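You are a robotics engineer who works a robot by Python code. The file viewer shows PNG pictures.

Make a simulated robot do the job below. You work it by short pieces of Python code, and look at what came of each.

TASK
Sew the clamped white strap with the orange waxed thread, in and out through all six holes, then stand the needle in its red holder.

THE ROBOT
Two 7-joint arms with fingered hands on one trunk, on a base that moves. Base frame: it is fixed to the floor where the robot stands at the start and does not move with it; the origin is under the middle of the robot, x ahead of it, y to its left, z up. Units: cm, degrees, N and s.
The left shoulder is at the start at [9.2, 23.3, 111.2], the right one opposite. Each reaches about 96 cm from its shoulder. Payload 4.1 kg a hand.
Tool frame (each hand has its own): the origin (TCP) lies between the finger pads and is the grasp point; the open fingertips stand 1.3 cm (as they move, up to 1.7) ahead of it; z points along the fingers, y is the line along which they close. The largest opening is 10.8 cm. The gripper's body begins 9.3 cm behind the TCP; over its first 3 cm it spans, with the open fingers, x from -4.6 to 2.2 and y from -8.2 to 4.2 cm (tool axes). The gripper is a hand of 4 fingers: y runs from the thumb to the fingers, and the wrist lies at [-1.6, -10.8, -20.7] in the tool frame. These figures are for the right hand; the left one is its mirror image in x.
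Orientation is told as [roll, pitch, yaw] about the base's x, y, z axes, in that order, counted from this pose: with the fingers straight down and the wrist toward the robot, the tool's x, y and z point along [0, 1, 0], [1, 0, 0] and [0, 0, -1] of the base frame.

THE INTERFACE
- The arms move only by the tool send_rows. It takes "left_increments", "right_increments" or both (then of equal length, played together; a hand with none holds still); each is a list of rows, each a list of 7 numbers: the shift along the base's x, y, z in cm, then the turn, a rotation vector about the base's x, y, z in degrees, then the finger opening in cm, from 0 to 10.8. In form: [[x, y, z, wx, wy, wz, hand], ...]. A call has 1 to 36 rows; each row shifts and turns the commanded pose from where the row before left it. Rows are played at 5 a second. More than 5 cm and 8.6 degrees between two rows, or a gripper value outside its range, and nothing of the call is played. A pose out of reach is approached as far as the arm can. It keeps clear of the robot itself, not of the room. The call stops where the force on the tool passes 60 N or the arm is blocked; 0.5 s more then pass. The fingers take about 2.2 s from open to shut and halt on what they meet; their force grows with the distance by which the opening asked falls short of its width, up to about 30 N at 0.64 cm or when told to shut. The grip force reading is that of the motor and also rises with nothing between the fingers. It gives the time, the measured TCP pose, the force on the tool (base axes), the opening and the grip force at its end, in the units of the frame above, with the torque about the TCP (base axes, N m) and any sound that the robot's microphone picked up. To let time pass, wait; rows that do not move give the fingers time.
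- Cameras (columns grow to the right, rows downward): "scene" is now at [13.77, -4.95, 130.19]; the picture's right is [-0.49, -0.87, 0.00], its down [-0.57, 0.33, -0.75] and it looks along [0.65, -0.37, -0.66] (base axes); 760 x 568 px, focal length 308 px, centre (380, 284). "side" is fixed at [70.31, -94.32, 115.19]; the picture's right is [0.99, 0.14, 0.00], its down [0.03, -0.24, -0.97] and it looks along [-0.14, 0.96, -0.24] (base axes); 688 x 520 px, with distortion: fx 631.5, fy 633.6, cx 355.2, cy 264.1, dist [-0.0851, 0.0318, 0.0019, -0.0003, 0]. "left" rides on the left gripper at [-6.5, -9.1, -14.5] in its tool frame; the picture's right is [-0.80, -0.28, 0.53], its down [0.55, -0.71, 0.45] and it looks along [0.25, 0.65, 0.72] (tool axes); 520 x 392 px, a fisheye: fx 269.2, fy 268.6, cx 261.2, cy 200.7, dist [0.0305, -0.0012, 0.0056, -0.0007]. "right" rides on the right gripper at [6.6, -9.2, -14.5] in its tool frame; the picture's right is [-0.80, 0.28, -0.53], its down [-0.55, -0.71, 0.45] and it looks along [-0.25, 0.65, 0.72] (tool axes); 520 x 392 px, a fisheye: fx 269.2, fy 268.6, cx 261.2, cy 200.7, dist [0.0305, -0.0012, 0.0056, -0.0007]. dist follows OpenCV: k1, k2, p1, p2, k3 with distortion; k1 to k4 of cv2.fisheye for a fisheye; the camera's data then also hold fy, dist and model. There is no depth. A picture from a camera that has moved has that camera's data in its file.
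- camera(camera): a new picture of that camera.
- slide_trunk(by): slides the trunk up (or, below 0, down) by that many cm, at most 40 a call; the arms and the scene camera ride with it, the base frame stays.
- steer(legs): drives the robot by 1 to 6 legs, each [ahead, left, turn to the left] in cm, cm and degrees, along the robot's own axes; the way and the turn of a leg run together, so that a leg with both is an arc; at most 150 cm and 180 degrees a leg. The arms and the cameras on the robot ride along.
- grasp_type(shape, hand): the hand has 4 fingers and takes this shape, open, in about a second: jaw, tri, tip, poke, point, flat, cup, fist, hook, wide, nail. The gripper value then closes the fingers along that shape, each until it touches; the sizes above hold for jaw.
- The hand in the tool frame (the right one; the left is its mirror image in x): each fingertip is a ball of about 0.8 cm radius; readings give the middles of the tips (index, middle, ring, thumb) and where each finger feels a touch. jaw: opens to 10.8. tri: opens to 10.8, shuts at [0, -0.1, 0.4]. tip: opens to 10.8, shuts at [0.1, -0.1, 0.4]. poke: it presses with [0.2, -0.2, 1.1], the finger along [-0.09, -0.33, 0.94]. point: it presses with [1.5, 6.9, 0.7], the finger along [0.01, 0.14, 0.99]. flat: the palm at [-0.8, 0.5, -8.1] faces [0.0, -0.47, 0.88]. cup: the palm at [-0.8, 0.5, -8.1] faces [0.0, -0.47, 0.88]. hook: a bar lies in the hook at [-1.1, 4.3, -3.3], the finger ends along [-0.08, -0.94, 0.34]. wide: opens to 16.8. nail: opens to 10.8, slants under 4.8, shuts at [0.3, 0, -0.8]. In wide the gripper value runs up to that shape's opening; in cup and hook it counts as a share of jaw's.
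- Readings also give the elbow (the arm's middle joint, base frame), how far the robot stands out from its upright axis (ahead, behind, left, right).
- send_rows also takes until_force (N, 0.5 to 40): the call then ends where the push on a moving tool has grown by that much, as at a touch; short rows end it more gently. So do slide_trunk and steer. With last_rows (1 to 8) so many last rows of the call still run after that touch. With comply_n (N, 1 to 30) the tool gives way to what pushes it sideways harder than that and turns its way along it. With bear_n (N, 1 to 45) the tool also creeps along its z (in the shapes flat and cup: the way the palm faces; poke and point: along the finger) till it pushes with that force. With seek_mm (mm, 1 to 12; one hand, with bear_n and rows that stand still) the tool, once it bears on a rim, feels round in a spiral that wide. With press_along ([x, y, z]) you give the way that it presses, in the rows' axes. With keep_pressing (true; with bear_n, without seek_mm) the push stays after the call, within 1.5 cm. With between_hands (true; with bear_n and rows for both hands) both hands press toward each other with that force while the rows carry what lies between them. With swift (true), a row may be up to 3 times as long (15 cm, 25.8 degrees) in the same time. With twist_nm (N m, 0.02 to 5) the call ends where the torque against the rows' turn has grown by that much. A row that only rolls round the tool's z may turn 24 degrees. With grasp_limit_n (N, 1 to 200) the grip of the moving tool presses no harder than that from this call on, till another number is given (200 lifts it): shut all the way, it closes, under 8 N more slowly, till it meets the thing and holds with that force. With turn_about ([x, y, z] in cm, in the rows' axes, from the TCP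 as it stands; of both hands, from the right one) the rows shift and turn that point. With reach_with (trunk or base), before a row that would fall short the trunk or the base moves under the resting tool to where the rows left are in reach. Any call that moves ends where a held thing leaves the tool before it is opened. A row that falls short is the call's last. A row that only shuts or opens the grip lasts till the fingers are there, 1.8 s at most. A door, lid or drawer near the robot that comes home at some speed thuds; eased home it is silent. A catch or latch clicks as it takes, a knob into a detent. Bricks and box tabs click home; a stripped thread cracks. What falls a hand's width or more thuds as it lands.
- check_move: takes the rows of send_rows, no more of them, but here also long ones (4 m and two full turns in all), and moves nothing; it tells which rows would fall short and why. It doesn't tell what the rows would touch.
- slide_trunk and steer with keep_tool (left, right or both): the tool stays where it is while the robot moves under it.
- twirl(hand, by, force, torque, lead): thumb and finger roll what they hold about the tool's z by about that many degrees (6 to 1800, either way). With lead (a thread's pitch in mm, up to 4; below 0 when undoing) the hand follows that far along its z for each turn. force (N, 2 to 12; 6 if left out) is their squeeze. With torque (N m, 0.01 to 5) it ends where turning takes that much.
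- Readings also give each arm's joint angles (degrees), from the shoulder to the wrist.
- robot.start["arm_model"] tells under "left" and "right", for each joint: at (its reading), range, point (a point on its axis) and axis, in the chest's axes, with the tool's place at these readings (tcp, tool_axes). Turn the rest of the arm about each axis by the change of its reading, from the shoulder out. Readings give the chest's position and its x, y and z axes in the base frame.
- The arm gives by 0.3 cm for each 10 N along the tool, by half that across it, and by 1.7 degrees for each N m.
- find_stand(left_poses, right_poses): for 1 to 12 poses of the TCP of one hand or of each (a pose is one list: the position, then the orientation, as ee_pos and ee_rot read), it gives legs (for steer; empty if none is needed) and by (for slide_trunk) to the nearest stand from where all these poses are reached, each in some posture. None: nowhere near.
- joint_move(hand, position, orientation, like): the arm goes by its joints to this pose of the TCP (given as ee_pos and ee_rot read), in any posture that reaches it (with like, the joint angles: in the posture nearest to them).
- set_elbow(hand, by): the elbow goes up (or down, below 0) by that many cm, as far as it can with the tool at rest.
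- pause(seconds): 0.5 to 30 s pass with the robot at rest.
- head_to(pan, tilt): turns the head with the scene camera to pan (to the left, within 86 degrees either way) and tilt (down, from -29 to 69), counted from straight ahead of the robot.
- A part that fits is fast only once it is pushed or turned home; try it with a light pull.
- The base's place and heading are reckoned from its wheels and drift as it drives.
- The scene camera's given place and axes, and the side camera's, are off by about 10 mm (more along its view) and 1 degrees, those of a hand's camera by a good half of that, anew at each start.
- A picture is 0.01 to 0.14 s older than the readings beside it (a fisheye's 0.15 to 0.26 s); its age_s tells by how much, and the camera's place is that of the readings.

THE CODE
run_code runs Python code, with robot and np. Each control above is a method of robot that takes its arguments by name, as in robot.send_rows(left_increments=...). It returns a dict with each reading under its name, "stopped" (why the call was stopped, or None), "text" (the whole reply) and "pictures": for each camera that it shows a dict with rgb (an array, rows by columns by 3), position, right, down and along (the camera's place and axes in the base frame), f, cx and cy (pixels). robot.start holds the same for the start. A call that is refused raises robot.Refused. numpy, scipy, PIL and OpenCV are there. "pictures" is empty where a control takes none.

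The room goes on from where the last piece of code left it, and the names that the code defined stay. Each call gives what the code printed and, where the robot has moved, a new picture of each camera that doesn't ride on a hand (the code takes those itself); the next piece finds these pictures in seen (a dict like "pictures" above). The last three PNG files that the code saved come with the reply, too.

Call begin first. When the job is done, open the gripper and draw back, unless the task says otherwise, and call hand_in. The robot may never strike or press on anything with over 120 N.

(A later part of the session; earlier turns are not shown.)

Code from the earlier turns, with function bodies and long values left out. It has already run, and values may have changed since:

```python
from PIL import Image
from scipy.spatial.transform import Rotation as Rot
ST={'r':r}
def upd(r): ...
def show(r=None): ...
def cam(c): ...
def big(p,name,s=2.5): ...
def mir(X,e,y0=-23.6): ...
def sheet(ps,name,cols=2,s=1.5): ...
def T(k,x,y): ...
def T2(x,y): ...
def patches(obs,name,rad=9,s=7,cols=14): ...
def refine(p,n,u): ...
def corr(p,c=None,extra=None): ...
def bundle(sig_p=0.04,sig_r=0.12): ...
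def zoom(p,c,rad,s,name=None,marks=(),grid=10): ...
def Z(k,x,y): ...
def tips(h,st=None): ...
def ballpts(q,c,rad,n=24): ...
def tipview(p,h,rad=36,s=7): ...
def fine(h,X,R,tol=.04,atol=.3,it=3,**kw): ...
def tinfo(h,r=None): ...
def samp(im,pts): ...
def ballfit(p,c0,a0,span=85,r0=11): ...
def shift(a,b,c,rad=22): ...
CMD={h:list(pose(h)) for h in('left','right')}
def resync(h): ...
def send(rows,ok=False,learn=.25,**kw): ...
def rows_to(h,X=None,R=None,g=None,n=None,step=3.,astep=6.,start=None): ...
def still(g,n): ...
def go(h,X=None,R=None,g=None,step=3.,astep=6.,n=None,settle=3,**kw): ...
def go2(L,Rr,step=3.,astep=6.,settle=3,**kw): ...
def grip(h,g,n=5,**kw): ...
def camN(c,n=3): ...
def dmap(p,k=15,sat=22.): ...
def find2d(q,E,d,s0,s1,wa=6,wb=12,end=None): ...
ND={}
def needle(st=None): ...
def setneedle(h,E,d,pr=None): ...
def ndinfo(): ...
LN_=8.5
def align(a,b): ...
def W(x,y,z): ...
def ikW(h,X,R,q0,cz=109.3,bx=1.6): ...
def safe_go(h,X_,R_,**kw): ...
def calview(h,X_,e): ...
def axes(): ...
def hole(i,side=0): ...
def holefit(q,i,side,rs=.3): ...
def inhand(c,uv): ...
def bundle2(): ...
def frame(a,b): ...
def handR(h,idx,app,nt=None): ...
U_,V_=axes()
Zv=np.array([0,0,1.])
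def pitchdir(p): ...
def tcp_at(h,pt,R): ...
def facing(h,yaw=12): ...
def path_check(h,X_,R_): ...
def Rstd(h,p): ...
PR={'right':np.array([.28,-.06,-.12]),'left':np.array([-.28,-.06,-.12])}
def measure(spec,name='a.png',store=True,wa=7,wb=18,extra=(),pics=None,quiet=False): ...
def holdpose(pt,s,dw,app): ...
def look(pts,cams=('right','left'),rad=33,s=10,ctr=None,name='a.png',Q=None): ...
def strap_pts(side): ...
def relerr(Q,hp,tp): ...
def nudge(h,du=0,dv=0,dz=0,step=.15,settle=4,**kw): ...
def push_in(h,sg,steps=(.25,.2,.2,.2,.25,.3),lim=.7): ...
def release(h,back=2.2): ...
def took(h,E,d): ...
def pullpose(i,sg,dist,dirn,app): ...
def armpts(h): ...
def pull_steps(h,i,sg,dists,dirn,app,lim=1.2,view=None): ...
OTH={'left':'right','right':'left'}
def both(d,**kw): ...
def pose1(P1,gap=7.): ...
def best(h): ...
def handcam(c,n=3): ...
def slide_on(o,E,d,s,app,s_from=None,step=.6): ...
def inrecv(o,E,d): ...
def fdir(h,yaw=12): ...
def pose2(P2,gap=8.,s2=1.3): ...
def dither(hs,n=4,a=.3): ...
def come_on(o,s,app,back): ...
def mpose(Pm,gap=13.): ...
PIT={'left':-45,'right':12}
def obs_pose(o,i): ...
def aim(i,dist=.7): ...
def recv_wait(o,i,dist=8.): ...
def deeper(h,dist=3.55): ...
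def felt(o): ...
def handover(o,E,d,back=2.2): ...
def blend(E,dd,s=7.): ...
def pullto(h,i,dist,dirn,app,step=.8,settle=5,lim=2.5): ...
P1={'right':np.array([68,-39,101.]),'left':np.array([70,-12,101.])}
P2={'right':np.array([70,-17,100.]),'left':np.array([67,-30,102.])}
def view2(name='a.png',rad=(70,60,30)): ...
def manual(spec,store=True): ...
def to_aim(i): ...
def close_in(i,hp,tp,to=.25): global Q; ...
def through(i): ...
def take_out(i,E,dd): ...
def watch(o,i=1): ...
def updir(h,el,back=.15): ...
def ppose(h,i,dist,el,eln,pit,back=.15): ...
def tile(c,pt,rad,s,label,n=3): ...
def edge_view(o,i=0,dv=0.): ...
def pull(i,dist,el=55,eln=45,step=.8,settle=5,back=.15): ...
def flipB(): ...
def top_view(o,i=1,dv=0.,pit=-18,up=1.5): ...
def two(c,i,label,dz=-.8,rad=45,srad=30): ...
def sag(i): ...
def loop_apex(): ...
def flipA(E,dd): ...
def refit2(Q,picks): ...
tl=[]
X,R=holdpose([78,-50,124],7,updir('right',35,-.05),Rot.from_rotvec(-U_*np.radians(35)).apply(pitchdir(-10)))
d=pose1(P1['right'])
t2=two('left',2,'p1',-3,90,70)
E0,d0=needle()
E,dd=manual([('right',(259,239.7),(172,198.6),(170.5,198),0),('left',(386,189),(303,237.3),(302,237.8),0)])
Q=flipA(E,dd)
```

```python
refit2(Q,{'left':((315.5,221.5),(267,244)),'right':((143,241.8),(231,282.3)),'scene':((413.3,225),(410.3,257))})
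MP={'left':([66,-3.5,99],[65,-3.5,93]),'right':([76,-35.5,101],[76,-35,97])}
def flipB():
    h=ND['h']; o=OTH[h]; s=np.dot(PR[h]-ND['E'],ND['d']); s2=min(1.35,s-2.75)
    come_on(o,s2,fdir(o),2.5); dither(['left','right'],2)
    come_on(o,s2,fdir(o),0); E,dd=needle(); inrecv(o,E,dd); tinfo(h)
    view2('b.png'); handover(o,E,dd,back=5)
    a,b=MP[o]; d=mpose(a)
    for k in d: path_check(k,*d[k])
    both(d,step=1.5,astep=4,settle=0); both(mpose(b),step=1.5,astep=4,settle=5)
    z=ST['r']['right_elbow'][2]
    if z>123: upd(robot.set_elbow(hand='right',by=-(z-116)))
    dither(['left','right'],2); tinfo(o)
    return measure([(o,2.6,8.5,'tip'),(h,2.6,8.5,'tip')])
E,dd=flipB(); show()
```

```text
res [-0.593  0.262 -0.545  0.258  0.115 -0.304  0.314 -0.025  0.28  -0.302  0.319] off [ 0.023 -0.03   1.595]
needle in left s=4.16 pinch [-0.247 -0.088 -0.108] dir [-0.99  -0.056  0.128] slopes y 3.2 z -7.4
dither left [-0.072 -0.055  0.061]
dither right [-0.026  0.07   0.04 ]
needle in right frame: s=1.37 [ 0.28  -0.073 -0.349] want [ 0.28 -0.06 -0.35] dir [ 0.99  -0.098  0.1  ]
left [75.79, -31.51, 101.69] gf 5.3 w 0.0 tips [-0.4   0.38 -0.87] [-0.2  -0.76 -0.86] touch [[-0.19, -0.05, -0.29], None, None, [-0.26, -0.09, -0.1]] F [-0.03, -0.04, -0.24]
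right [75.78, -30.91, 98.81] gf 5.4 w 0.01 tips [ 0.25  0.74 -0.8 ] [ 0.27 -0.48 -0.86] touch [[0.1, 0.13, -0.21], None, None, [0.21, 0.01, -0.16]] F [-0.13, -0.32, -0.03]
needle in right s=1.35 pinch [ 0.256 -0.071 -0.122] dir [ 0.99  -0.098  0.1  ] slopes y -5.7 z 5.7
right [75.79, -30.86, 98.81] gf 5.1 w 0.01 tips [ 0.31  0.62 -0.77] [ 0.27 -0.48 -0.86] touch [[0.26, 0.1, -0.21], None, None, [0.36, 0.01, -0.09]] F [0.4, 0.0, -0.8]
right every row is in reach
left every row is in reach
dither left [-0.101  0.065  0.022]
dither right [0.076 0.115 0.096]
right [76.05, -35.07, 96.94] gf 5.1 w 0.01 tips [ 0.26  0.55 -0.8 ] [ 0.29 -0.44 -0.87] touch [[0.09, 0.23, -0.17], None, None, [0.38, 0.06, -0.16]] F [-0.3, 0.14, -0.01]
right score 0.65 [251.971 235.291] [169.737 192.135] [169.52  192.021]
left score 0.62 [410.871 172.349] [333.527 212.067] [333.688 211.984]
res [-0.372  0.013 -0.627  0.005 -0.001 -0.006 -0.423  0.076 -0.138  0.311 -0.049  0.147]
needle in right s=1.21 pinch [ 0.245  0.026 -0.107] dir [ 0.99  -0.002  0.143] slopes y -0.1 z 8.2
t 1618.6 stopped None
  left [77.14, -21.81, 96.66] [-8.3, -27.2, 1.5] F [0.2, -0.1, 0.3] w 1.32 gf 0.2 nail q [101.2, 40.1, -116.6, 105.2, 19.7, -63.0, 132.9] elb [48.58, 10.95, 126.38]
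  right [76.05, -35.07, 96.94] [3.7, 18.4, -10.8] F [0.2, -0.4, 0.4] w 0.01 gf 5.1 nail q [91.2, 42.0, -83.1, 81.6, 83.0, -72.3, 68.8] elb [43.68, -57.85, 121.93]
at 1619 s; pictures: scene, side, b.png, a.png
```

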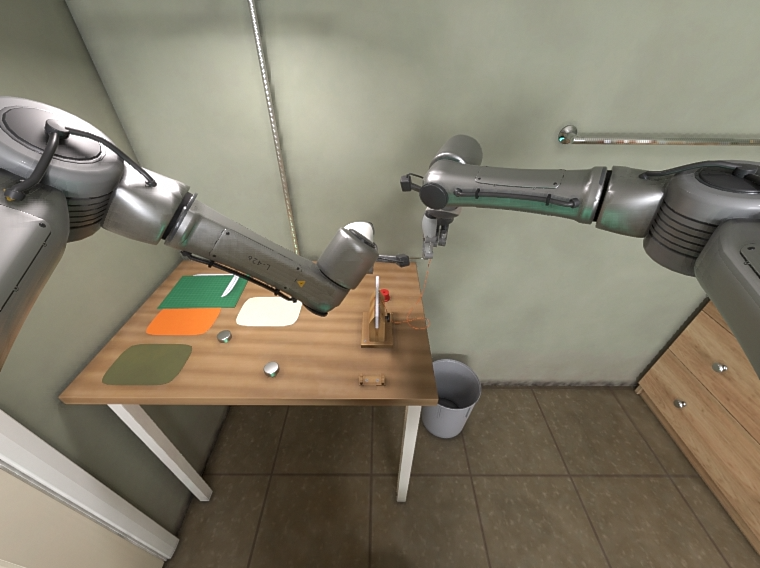

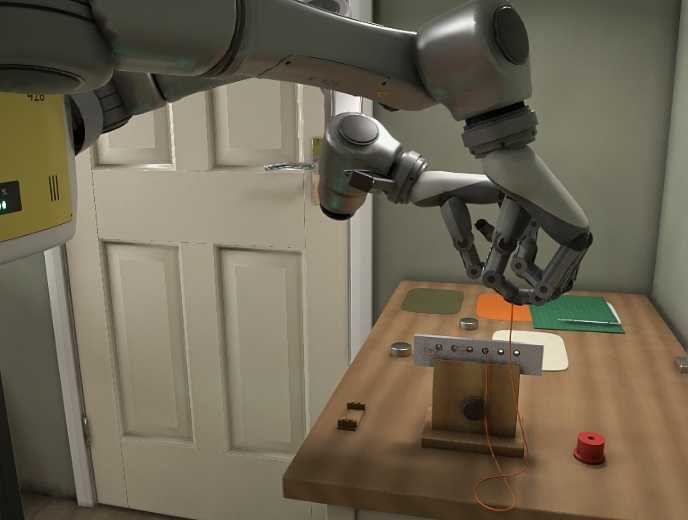

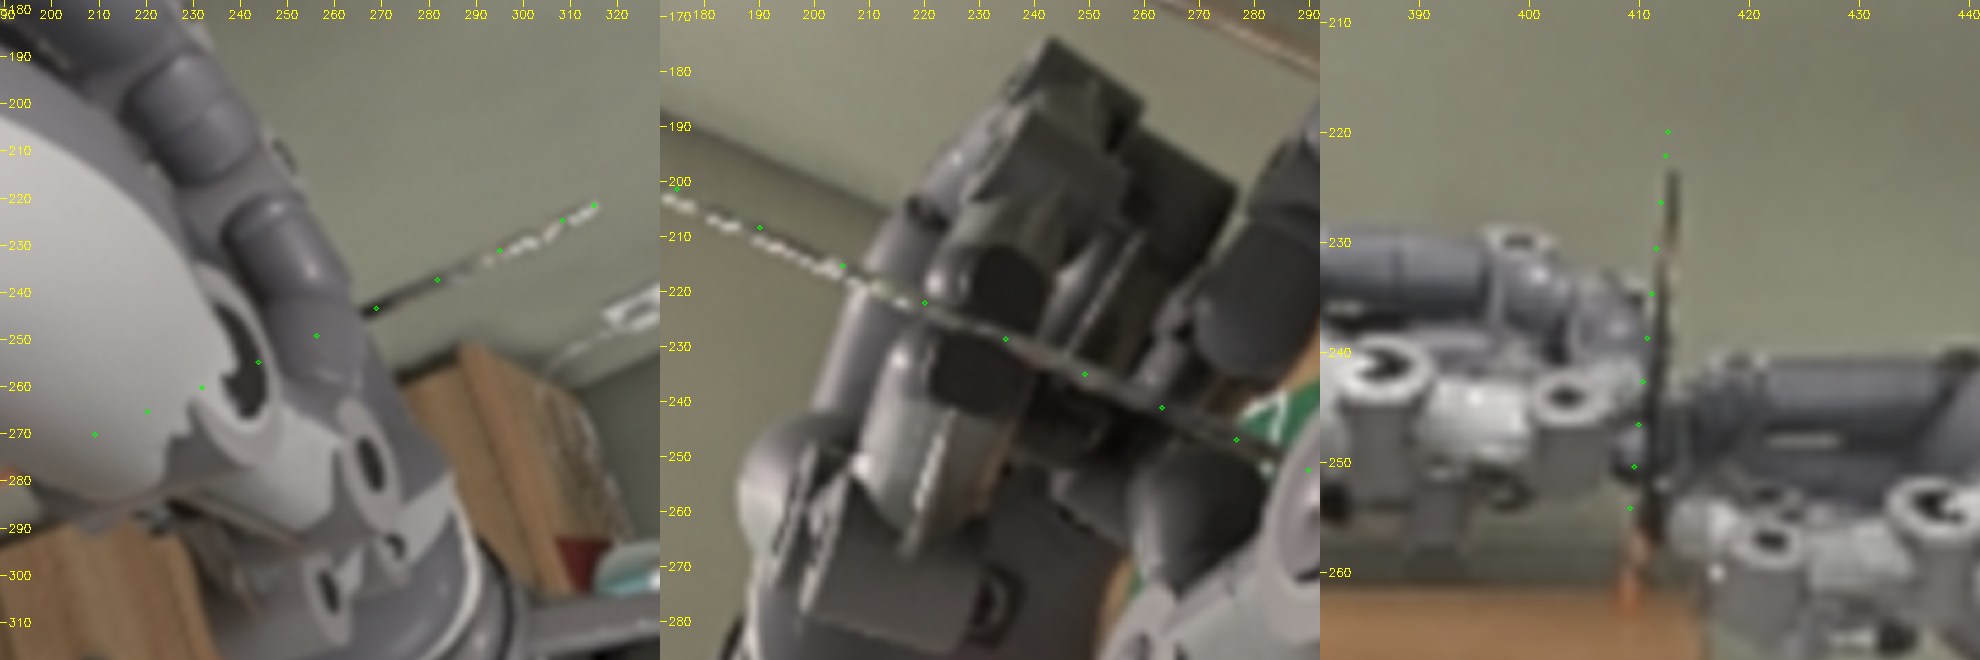

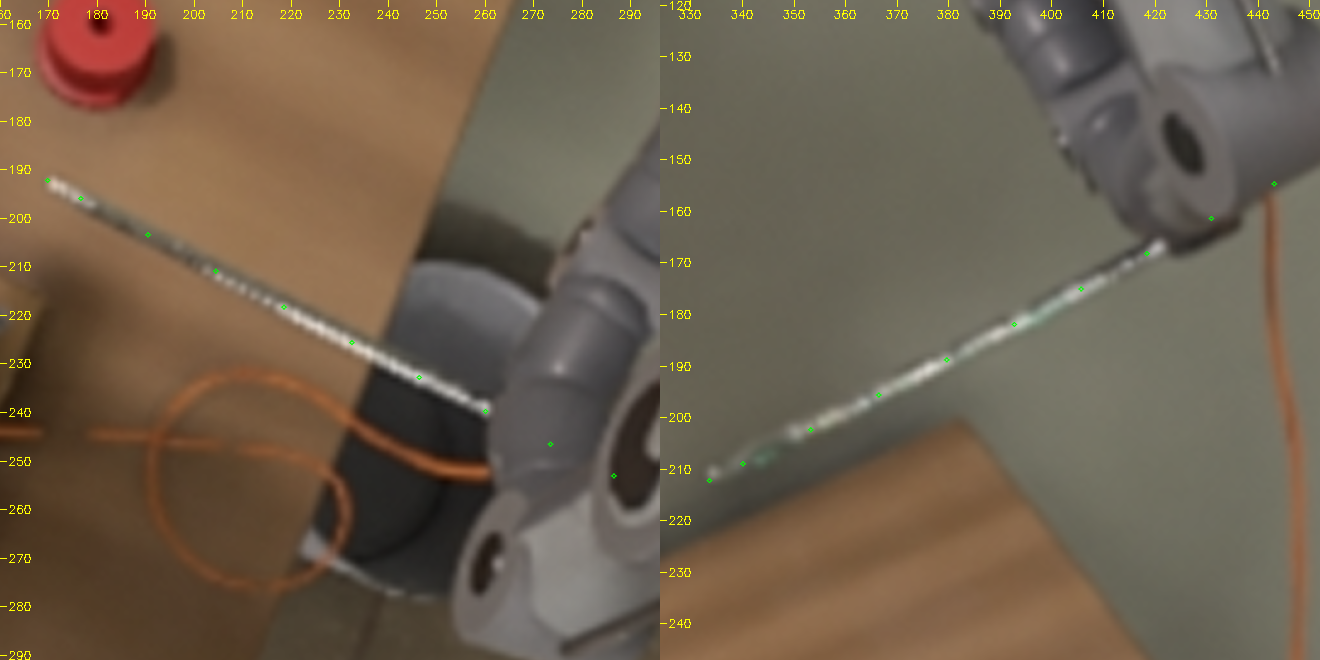

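```python
def obs_pose(o,i):
    R=Rstd(o,PIT[o]); off={'right':-1.5*V_-1*U_+3.6*Zv,'left':1.8*V_-2*U_+4.*Zv}[o]
    return tcp_at(o,hole(i)+off,R),R
i=4; Q=to_aim(i); show()
```

```text
left every row is in reach
right every row is in reach
right [75.55, -32.08, 87.28] gf 5.2 w 0.01 tips [ 0.35  0.56 -0.77] [ 0.26 -0.46 -0.9 ] touch [[0.18, 0.2, -0.22], None, None, [0.26, 0.06, -0.05]] F [-0.18, -0.05, -0.17]
{'right': [[160.3, 186.9], [169.7, 192.2]], 'left': [[307.8, 266.5], [315.9, 262.8]]}
t 1628.5 stopped None
  left [74.93, -21.44, 91.16] [-10.6, -38.9, 2.9] F [-0.4, 0.1, 0.4] w 1.32 gf 0.0 nail q [90.6, 36.5, -119.2, 105.0, -0.7, -77.3, 142.5] elb [49.74, 10.74, 119.28]
  right [75.55, -32.08, 87.28] [8.6, 12.0, -4.8] F [0.2, 0.1, -0.6] w 0.01 gf 5.2 nail q [81.5, 40.9, -86.0, 87.8, 67.2, -58.5, 76.2] elb [43.53, -58.89, 116.07]
at 1628 s; pictures: scene, side, a.png
```

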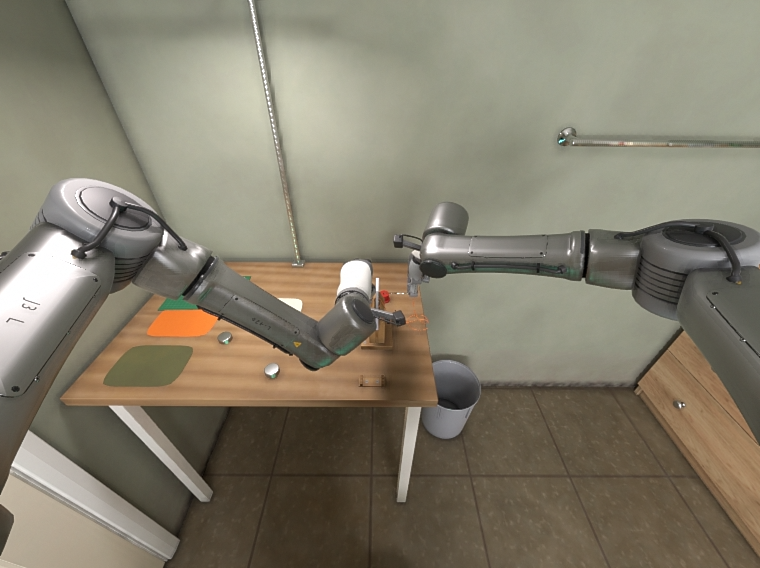

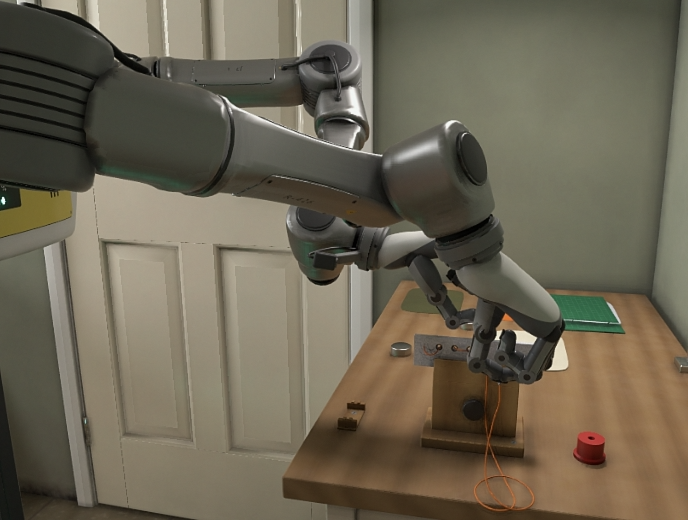

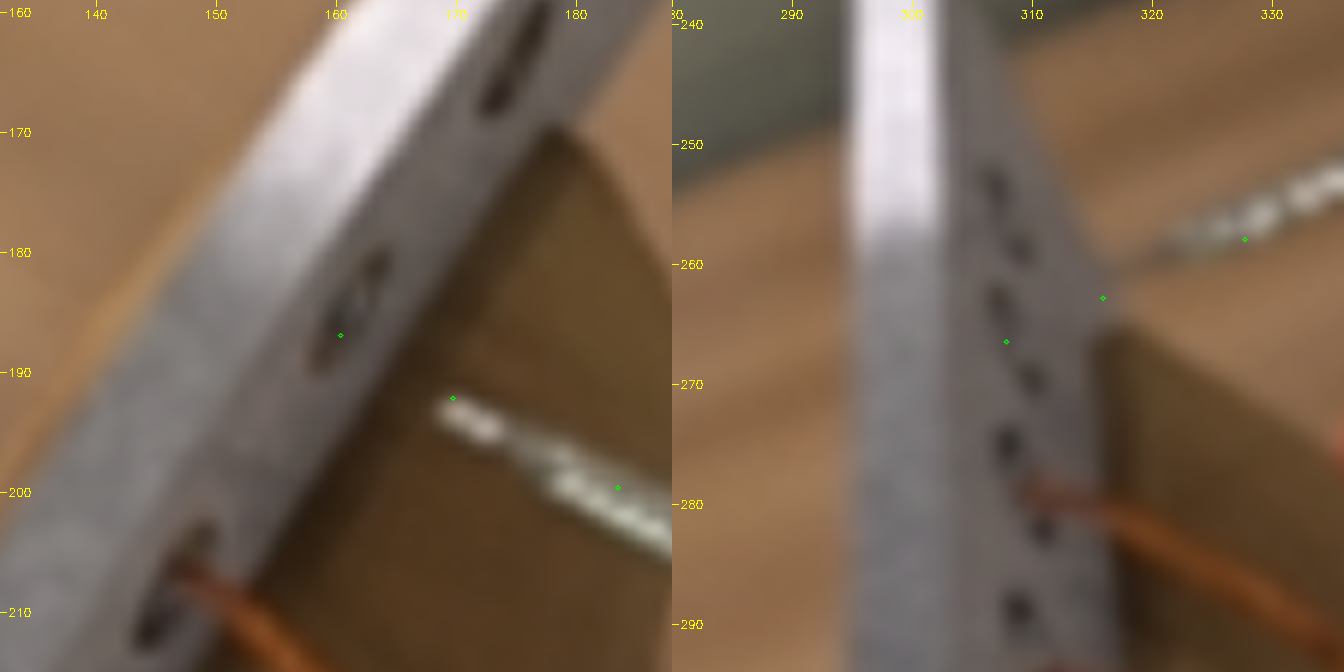

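```python
close_in(i,{'right':(161,185),'left':(308.5,266.3)},{'right':(168.8,192.7),'left':(317.3,260.9)})
```

```text
hole [ 76.561 -23.879  87.305] [0.036 0.036] tip [ 76.16  -24.673  87.641] [0.091 0.091] tip-hole UVZ [-0.334 -0.825  0.336]
at 1631 s; pictures: scene, side, a.png
```

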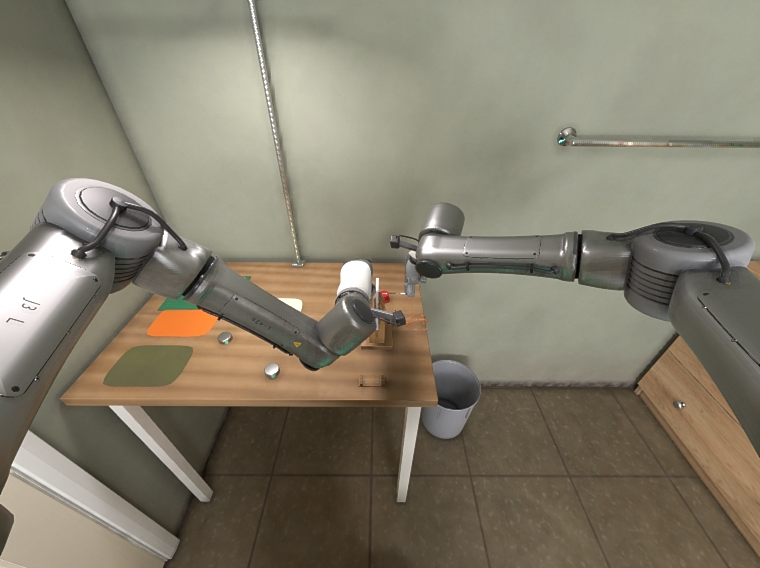

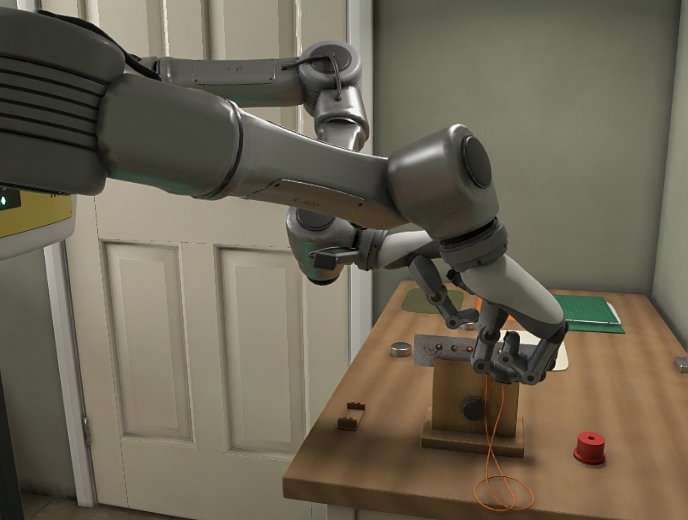

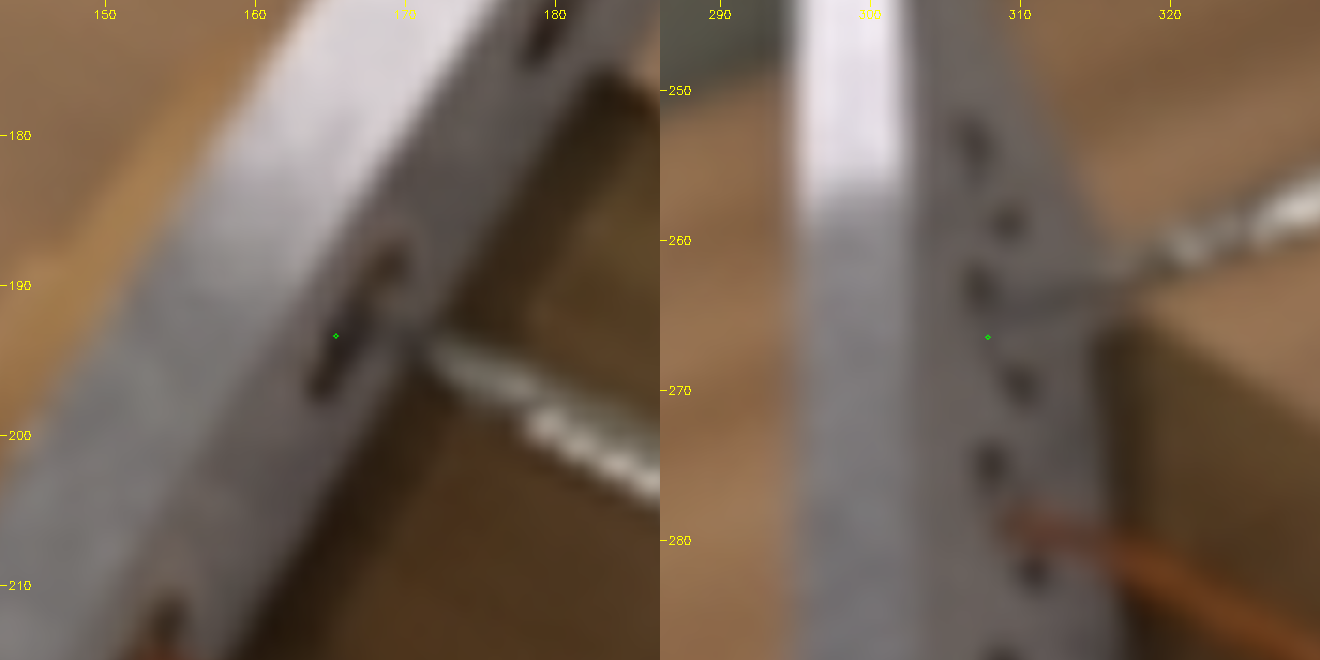

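```python
E,dd=measure([('right',2.6,7.6,None),('left',2.6,7.6,None)],name='c.png',wa=4,wb=8); print(dd@U_,dd@V_,dd[2])
E,dd,ok=through(i)
if ok: Q=take_out(i,E,dd)
```

```text
right score 0.54 [252.205 235.036] [180.763 200.539] None
left score 0.61 [379.184 236.184] [320.392 261.47 ] None
res [ 0.053  0.03  -1.041  0.002  0.016  0.    -0.526  0.108  0.201 -0.041]
needle in right s=1.22 pinch [ 0.26   0.062 -0.155] dir [ 0.991 -0.046  0.128] slopes y -2.7 z 7.4
-0.040387883426290495 0.9987183561273234 0.03050350810449674
in 0.25 F UVZ [-0.054  0.407  0.11 ]
in 0.45 F UVZ [0.065 0.186 0.08 ]
in 0.65 F UVZ [0.051 0.345 0.06 ]
in 0.85 F UVZ [-0.225 -0.069  0.1  ]
in 1.10 F UVZ [-0.104  0.282 -0.01 ]
in 1.40 F UVZ [-0.394  0.268  0.34 ]
right [76.28, -26.72, 87.11] gf 5.0 w 0.01 tips [ 0.29  0.55 -0.8 ] [ 0.36 -0.35 -0.93] touch [[0.21, 0.18, -0.19], None, None, [0.22, 0.14, -0.13]] F [0.12, -0.08, 0.05]
left score 0.48 [336.876 211.972] [294.447 230.737] [279.803 237.214]
right score 0.48 [194.563 205.187] [155.058 183.123] None
res [-0.131  0.013 -0.085  0.065 -0.012 -1.811  0.175 -0.088 -0.237 -0.137  0.054]
meas-pred [ 0.402  2.179 -0.123] angle 3.3
at 1653 s; pictures: scene, side, c.png, b.png
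```

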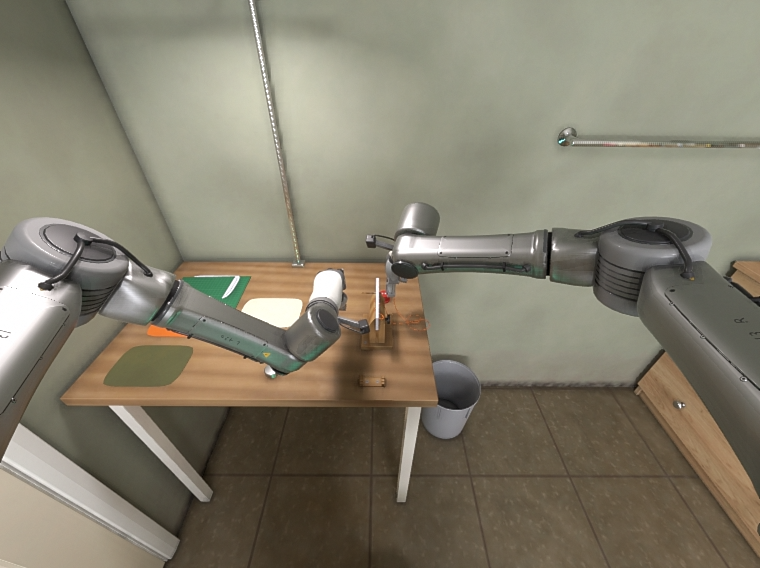

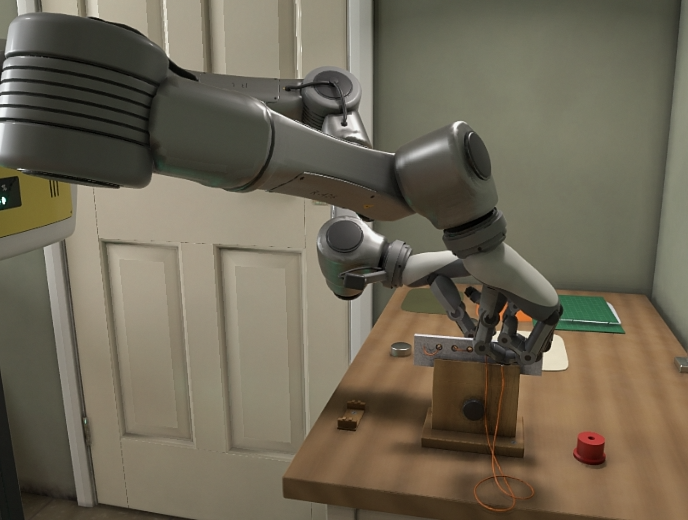

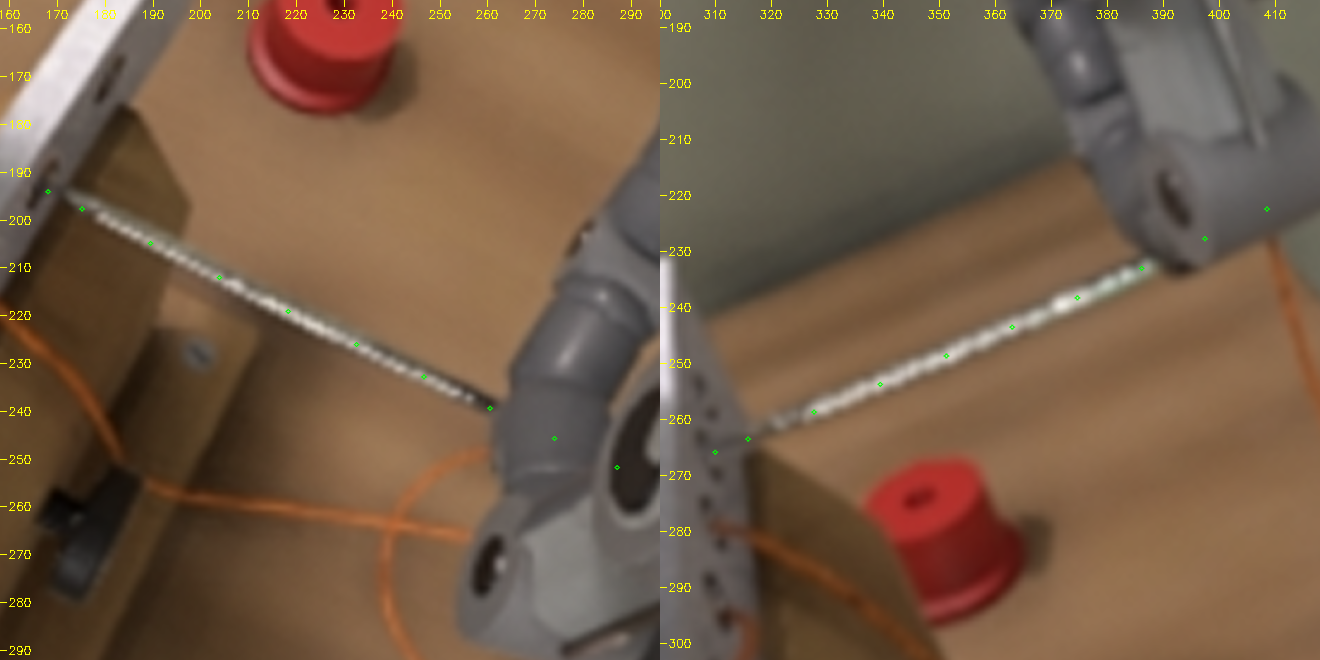

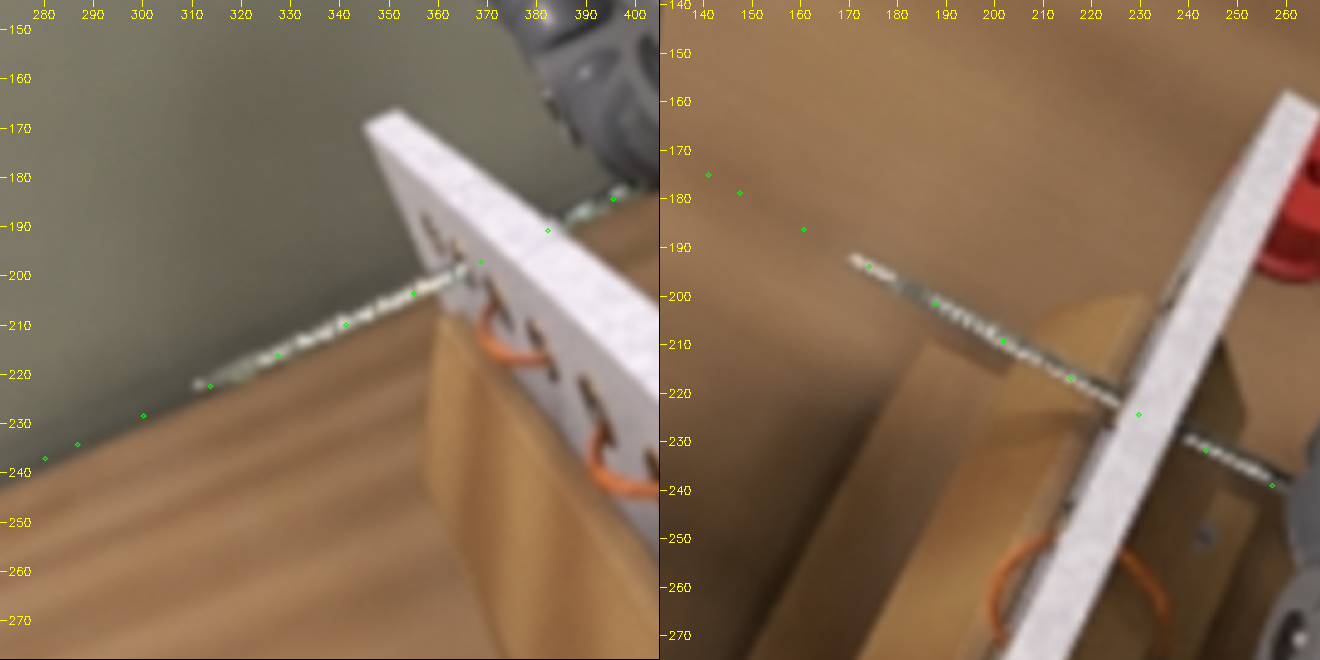

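```python
show()
E,dd=manual([('left',(396,183.5),(311,222.3),(310,222.7),8.5),('right',(259,239.2),(171,192.1),(170.3,191.7),8.5)])
off=E+dd*((hole(i)-E)@dd)-hole(i); print('hole',i+1,'axis offset',off,'tip out',(E+LN_*dd-hole(i,1))@V_)
if np.linalg.norm(off)<.3: Q=take_out(i,E,dd)
```

```text
t 1652.9 stopped None
  left [77.3, -15.08, 87.21] [-10.3, -39.4, 2.2] F [-0.7, -0.5, -0.6] w 1.32 gf 0.0 nail q [82.7, 42.5, -117.7, 99.7, -10.5, -70.3, 142.4] elb [48.42, 16.0, 115.83]
  right [76.28, -26.72, 87.11] [8.5, 12.0, -4.8] F [-0.3, -0.3, -0.4] w 0.01 gf 5.0 nail q [83.2, 34.2, -86.5, 83.3, 67.1, -59.6, 78.6] elb [45.37, -54.6, 115.62]
res [ 0.025  0.005 -0.409  0.002  0.001  0.001  0.062  0.003  0.177 -0.183  0.02  -0.169]
needle in right s=1.28 pinch [ 0.252 -0.013 -0.137] dir [ 0.992 -0.002  0.13 ] slopes y -0.1 z 7.5
hole 5 axis offset [ 0.142 -0.01  -0.129] tip out 3.9840559558063364
needle in left frame: s=6.96 [-0.28  -0.075 -0.361] want [-0.28 -0.06 -0.35] dir [ 0.99   0.097 -0.102]
left [77.11, -20.68, 87.1] gf 5.6 w 0.0 tips [-0.18  0.56 -0.84] [-0.19 -0.63 -0.87] touch [[-0.07, 0.13, -0.28], None, None, [-0.1, -0.16, -0.22]] F [-0.79, 0.16, 0.3]
needle in left s=6.99 pinch [-0.257 -0.073 -0.133] dir [ 0.99   0.097 -0.101] slopes y 5.6 z -5.8
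left [77.13, -20.68, 87.09] gf 5.5 w 0.0 tips [-0.18  0.56 -0.84] [-0.27 -0.56 -0.92] touch [[-0.09, 0.09, -0.22], None, None, [-0.12, -0.09, -0.19]] F [-0.9, 0.0, 0.6]
left [77.5, -14.12, 87.47] gf 5.2 w 0.0 tips [-0.39  0.54 -0.8 ] [-0.27 -0.56 -0.92] touch [[-0.22, 0.02, -0.25], None, None, [-0.19, -0.13, -0.12]] F [-0.05, -0.02, 0.02]
at 1669 s; pictures: scene, side, a.png
```

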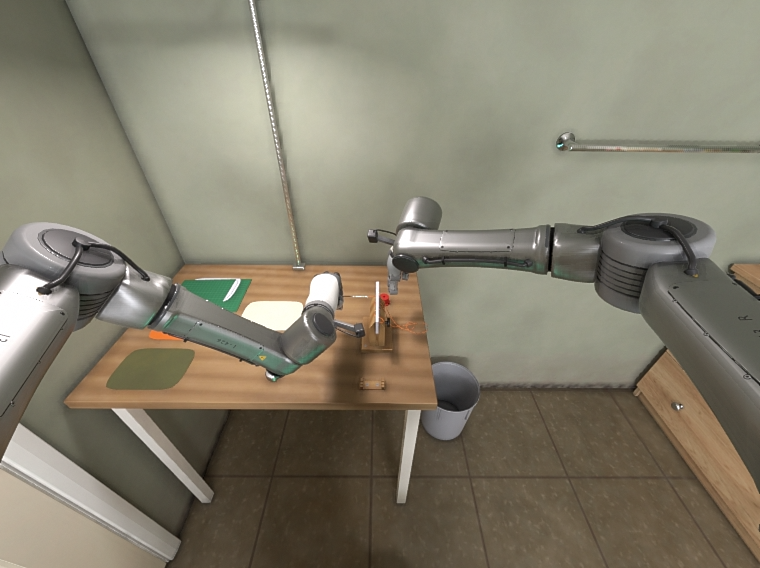

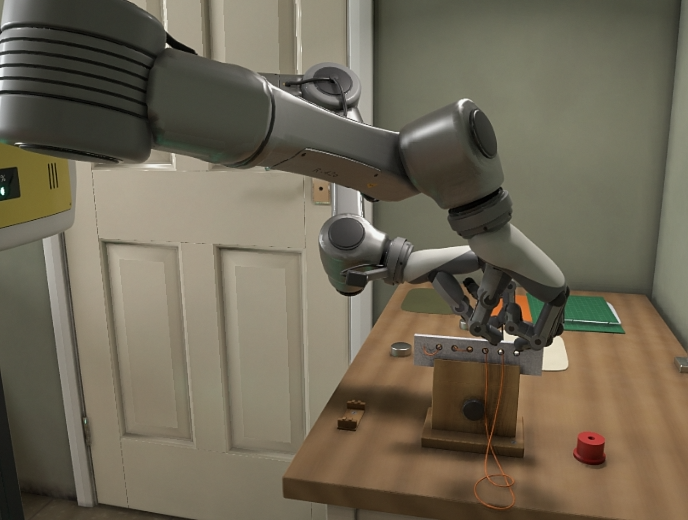

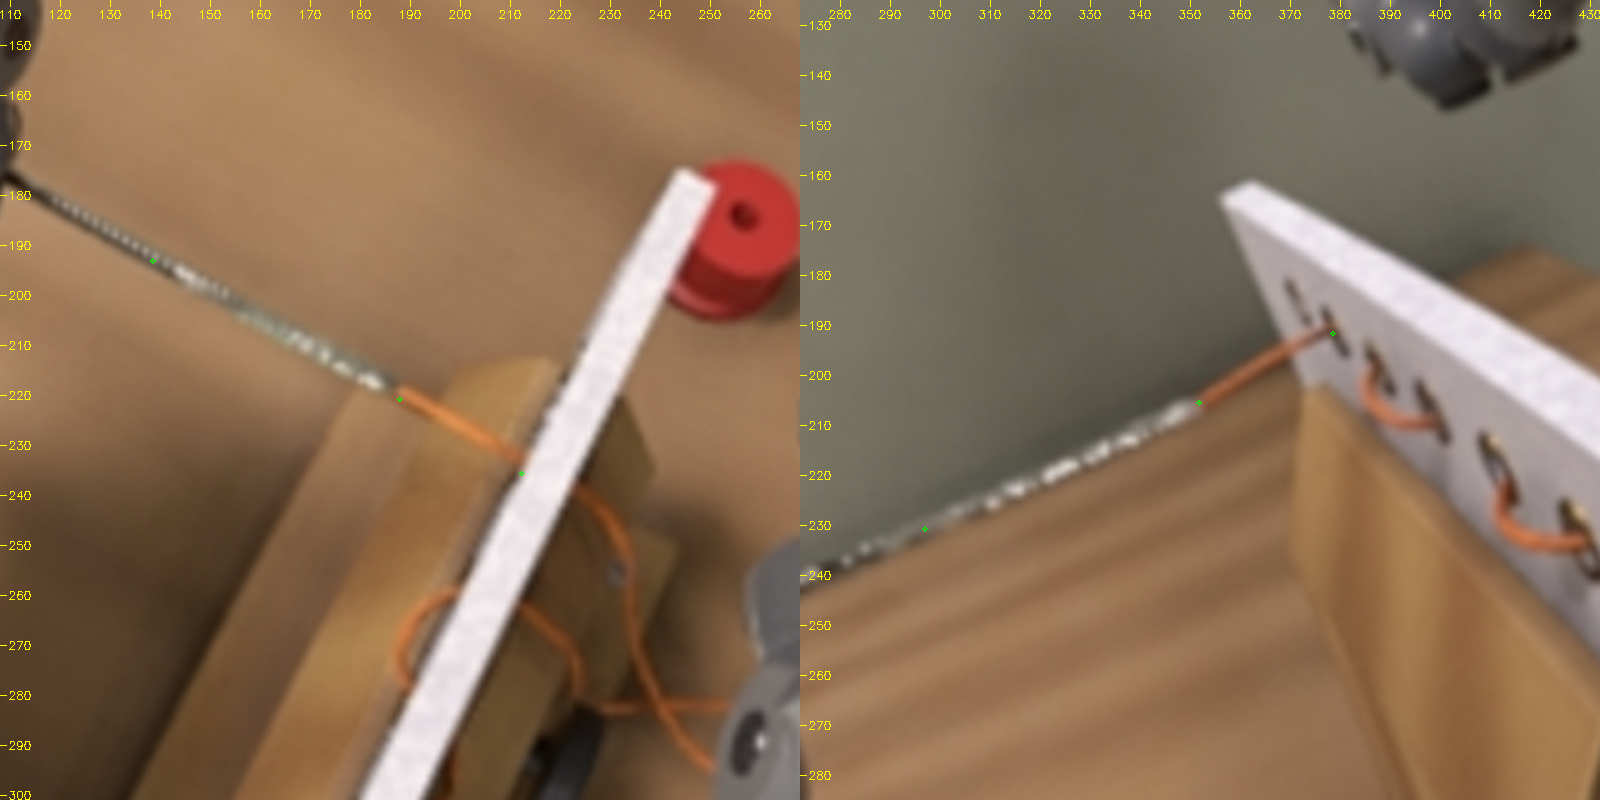

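```python
go('right',CMD['right'][0]-4*V_+2*Zv,None,step=1.2,settle=0)
X,R=top_view('right',2,-2.5,-14,5.2); path_check('right',X,R); go('right',X,R,step=1.2,astep=4)
tl=[]
for dist,el,eln in((10,10,8),(19,35,28),(26,55,45),(32,60,45),(38,62,45)):
    T_=pull(4,dist,el,eln,back=.2); print(dist,'T %.2f'%T_,ST['r']['left_elbow'])
    if dist>15: tl.append(two('right',2.5,dist,-5,80,80))
    if T_>.6: break
sheet(tl,'a.png',4,1); tinfo('left')
```

```text
right every row is in reach
10 T 0.06 [46.07, 21.47, 118.72]
19 T 0.08 [42.68, 24.58, 124.56]
26 T 0.08 [41.73, 23.57, 131.02]
32 T 0.48 [38.26, 25.51, 134.48]
38 T -0.15 [34.14, 28.65, 136.16]
left [68.74, -0.05, 125.15] gf 4.8 w 0.0 tips [-0.39  0.54 -0.8 ] [-0.27 -0.56 -0.92] touch [[-0.22, 0.0, -0.22], None, None, [-0.32, -0.16, -0.11]] F [-0.41, 0.01, 0.09]
at 1690 s; pictures: scene, side, a.png
```

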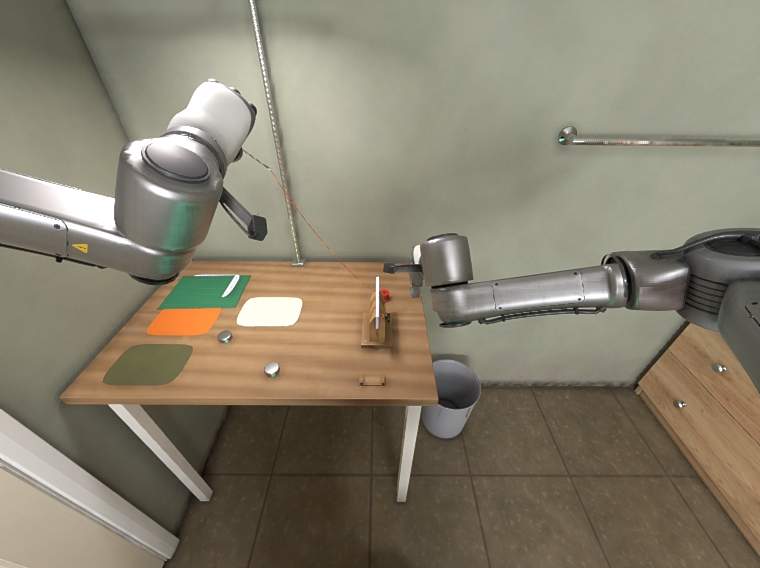

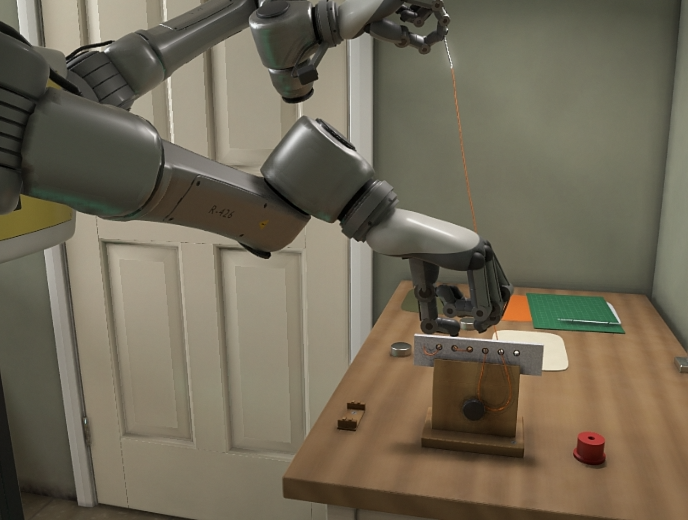

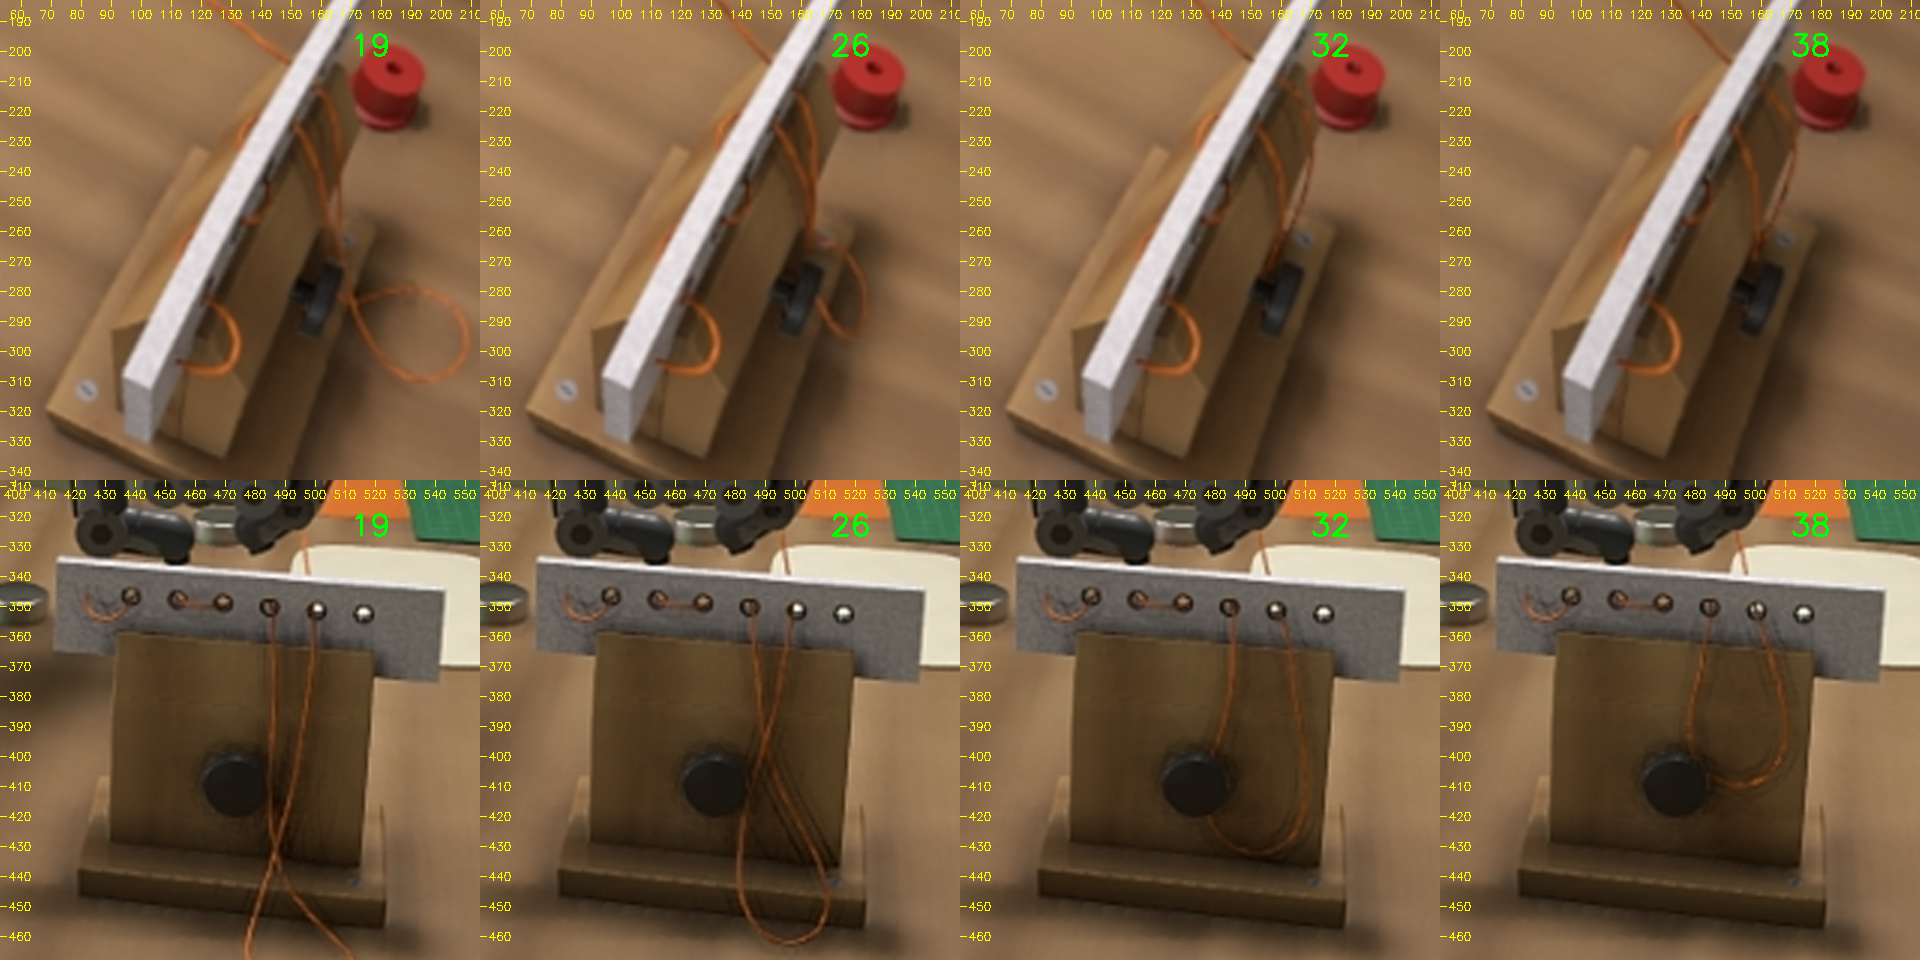

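```python
tl=[]
for dist in(42,45,47.5,49.5):
    T_=pull(4,dist,62,45,step=.35,settle=10,back=.2); s_=sag(4)[0]; print(dist,'T %.2f'%T_,'sag %.1f'%s_,ST['r']['left_elbow']); tl.append(two('right',2,dist,-1.5,65,50))
    if T_>.6: break
sheet(tl,'a.png',4,1); tinfo('left')
```

```text
42 T 0.02 sag 5.7 [31.33, 30.51, 137.13]
45 T -0.03 sag 6.3 [29.31, 31.41, 137.06]
47.5 T 0.28 sag 7.7 [27.63, 32.66, 137.17]
49.5 T 0.14 sag 10.3 [26.22, 32.64, 137.23]
left [66.41, 5.48, 135.07] gf 4.9 w 0.0 tips [-0.39  0.54 -0.8 ] [-0.27 -0.56 -0.92] touch [[-0.19, 0.04, -0.23], None, None, [-0.33, -0.16, -0.11]] F [0.04, 0.02, -0.17]
at 1706 s; pictures: scene, side, a.png
```

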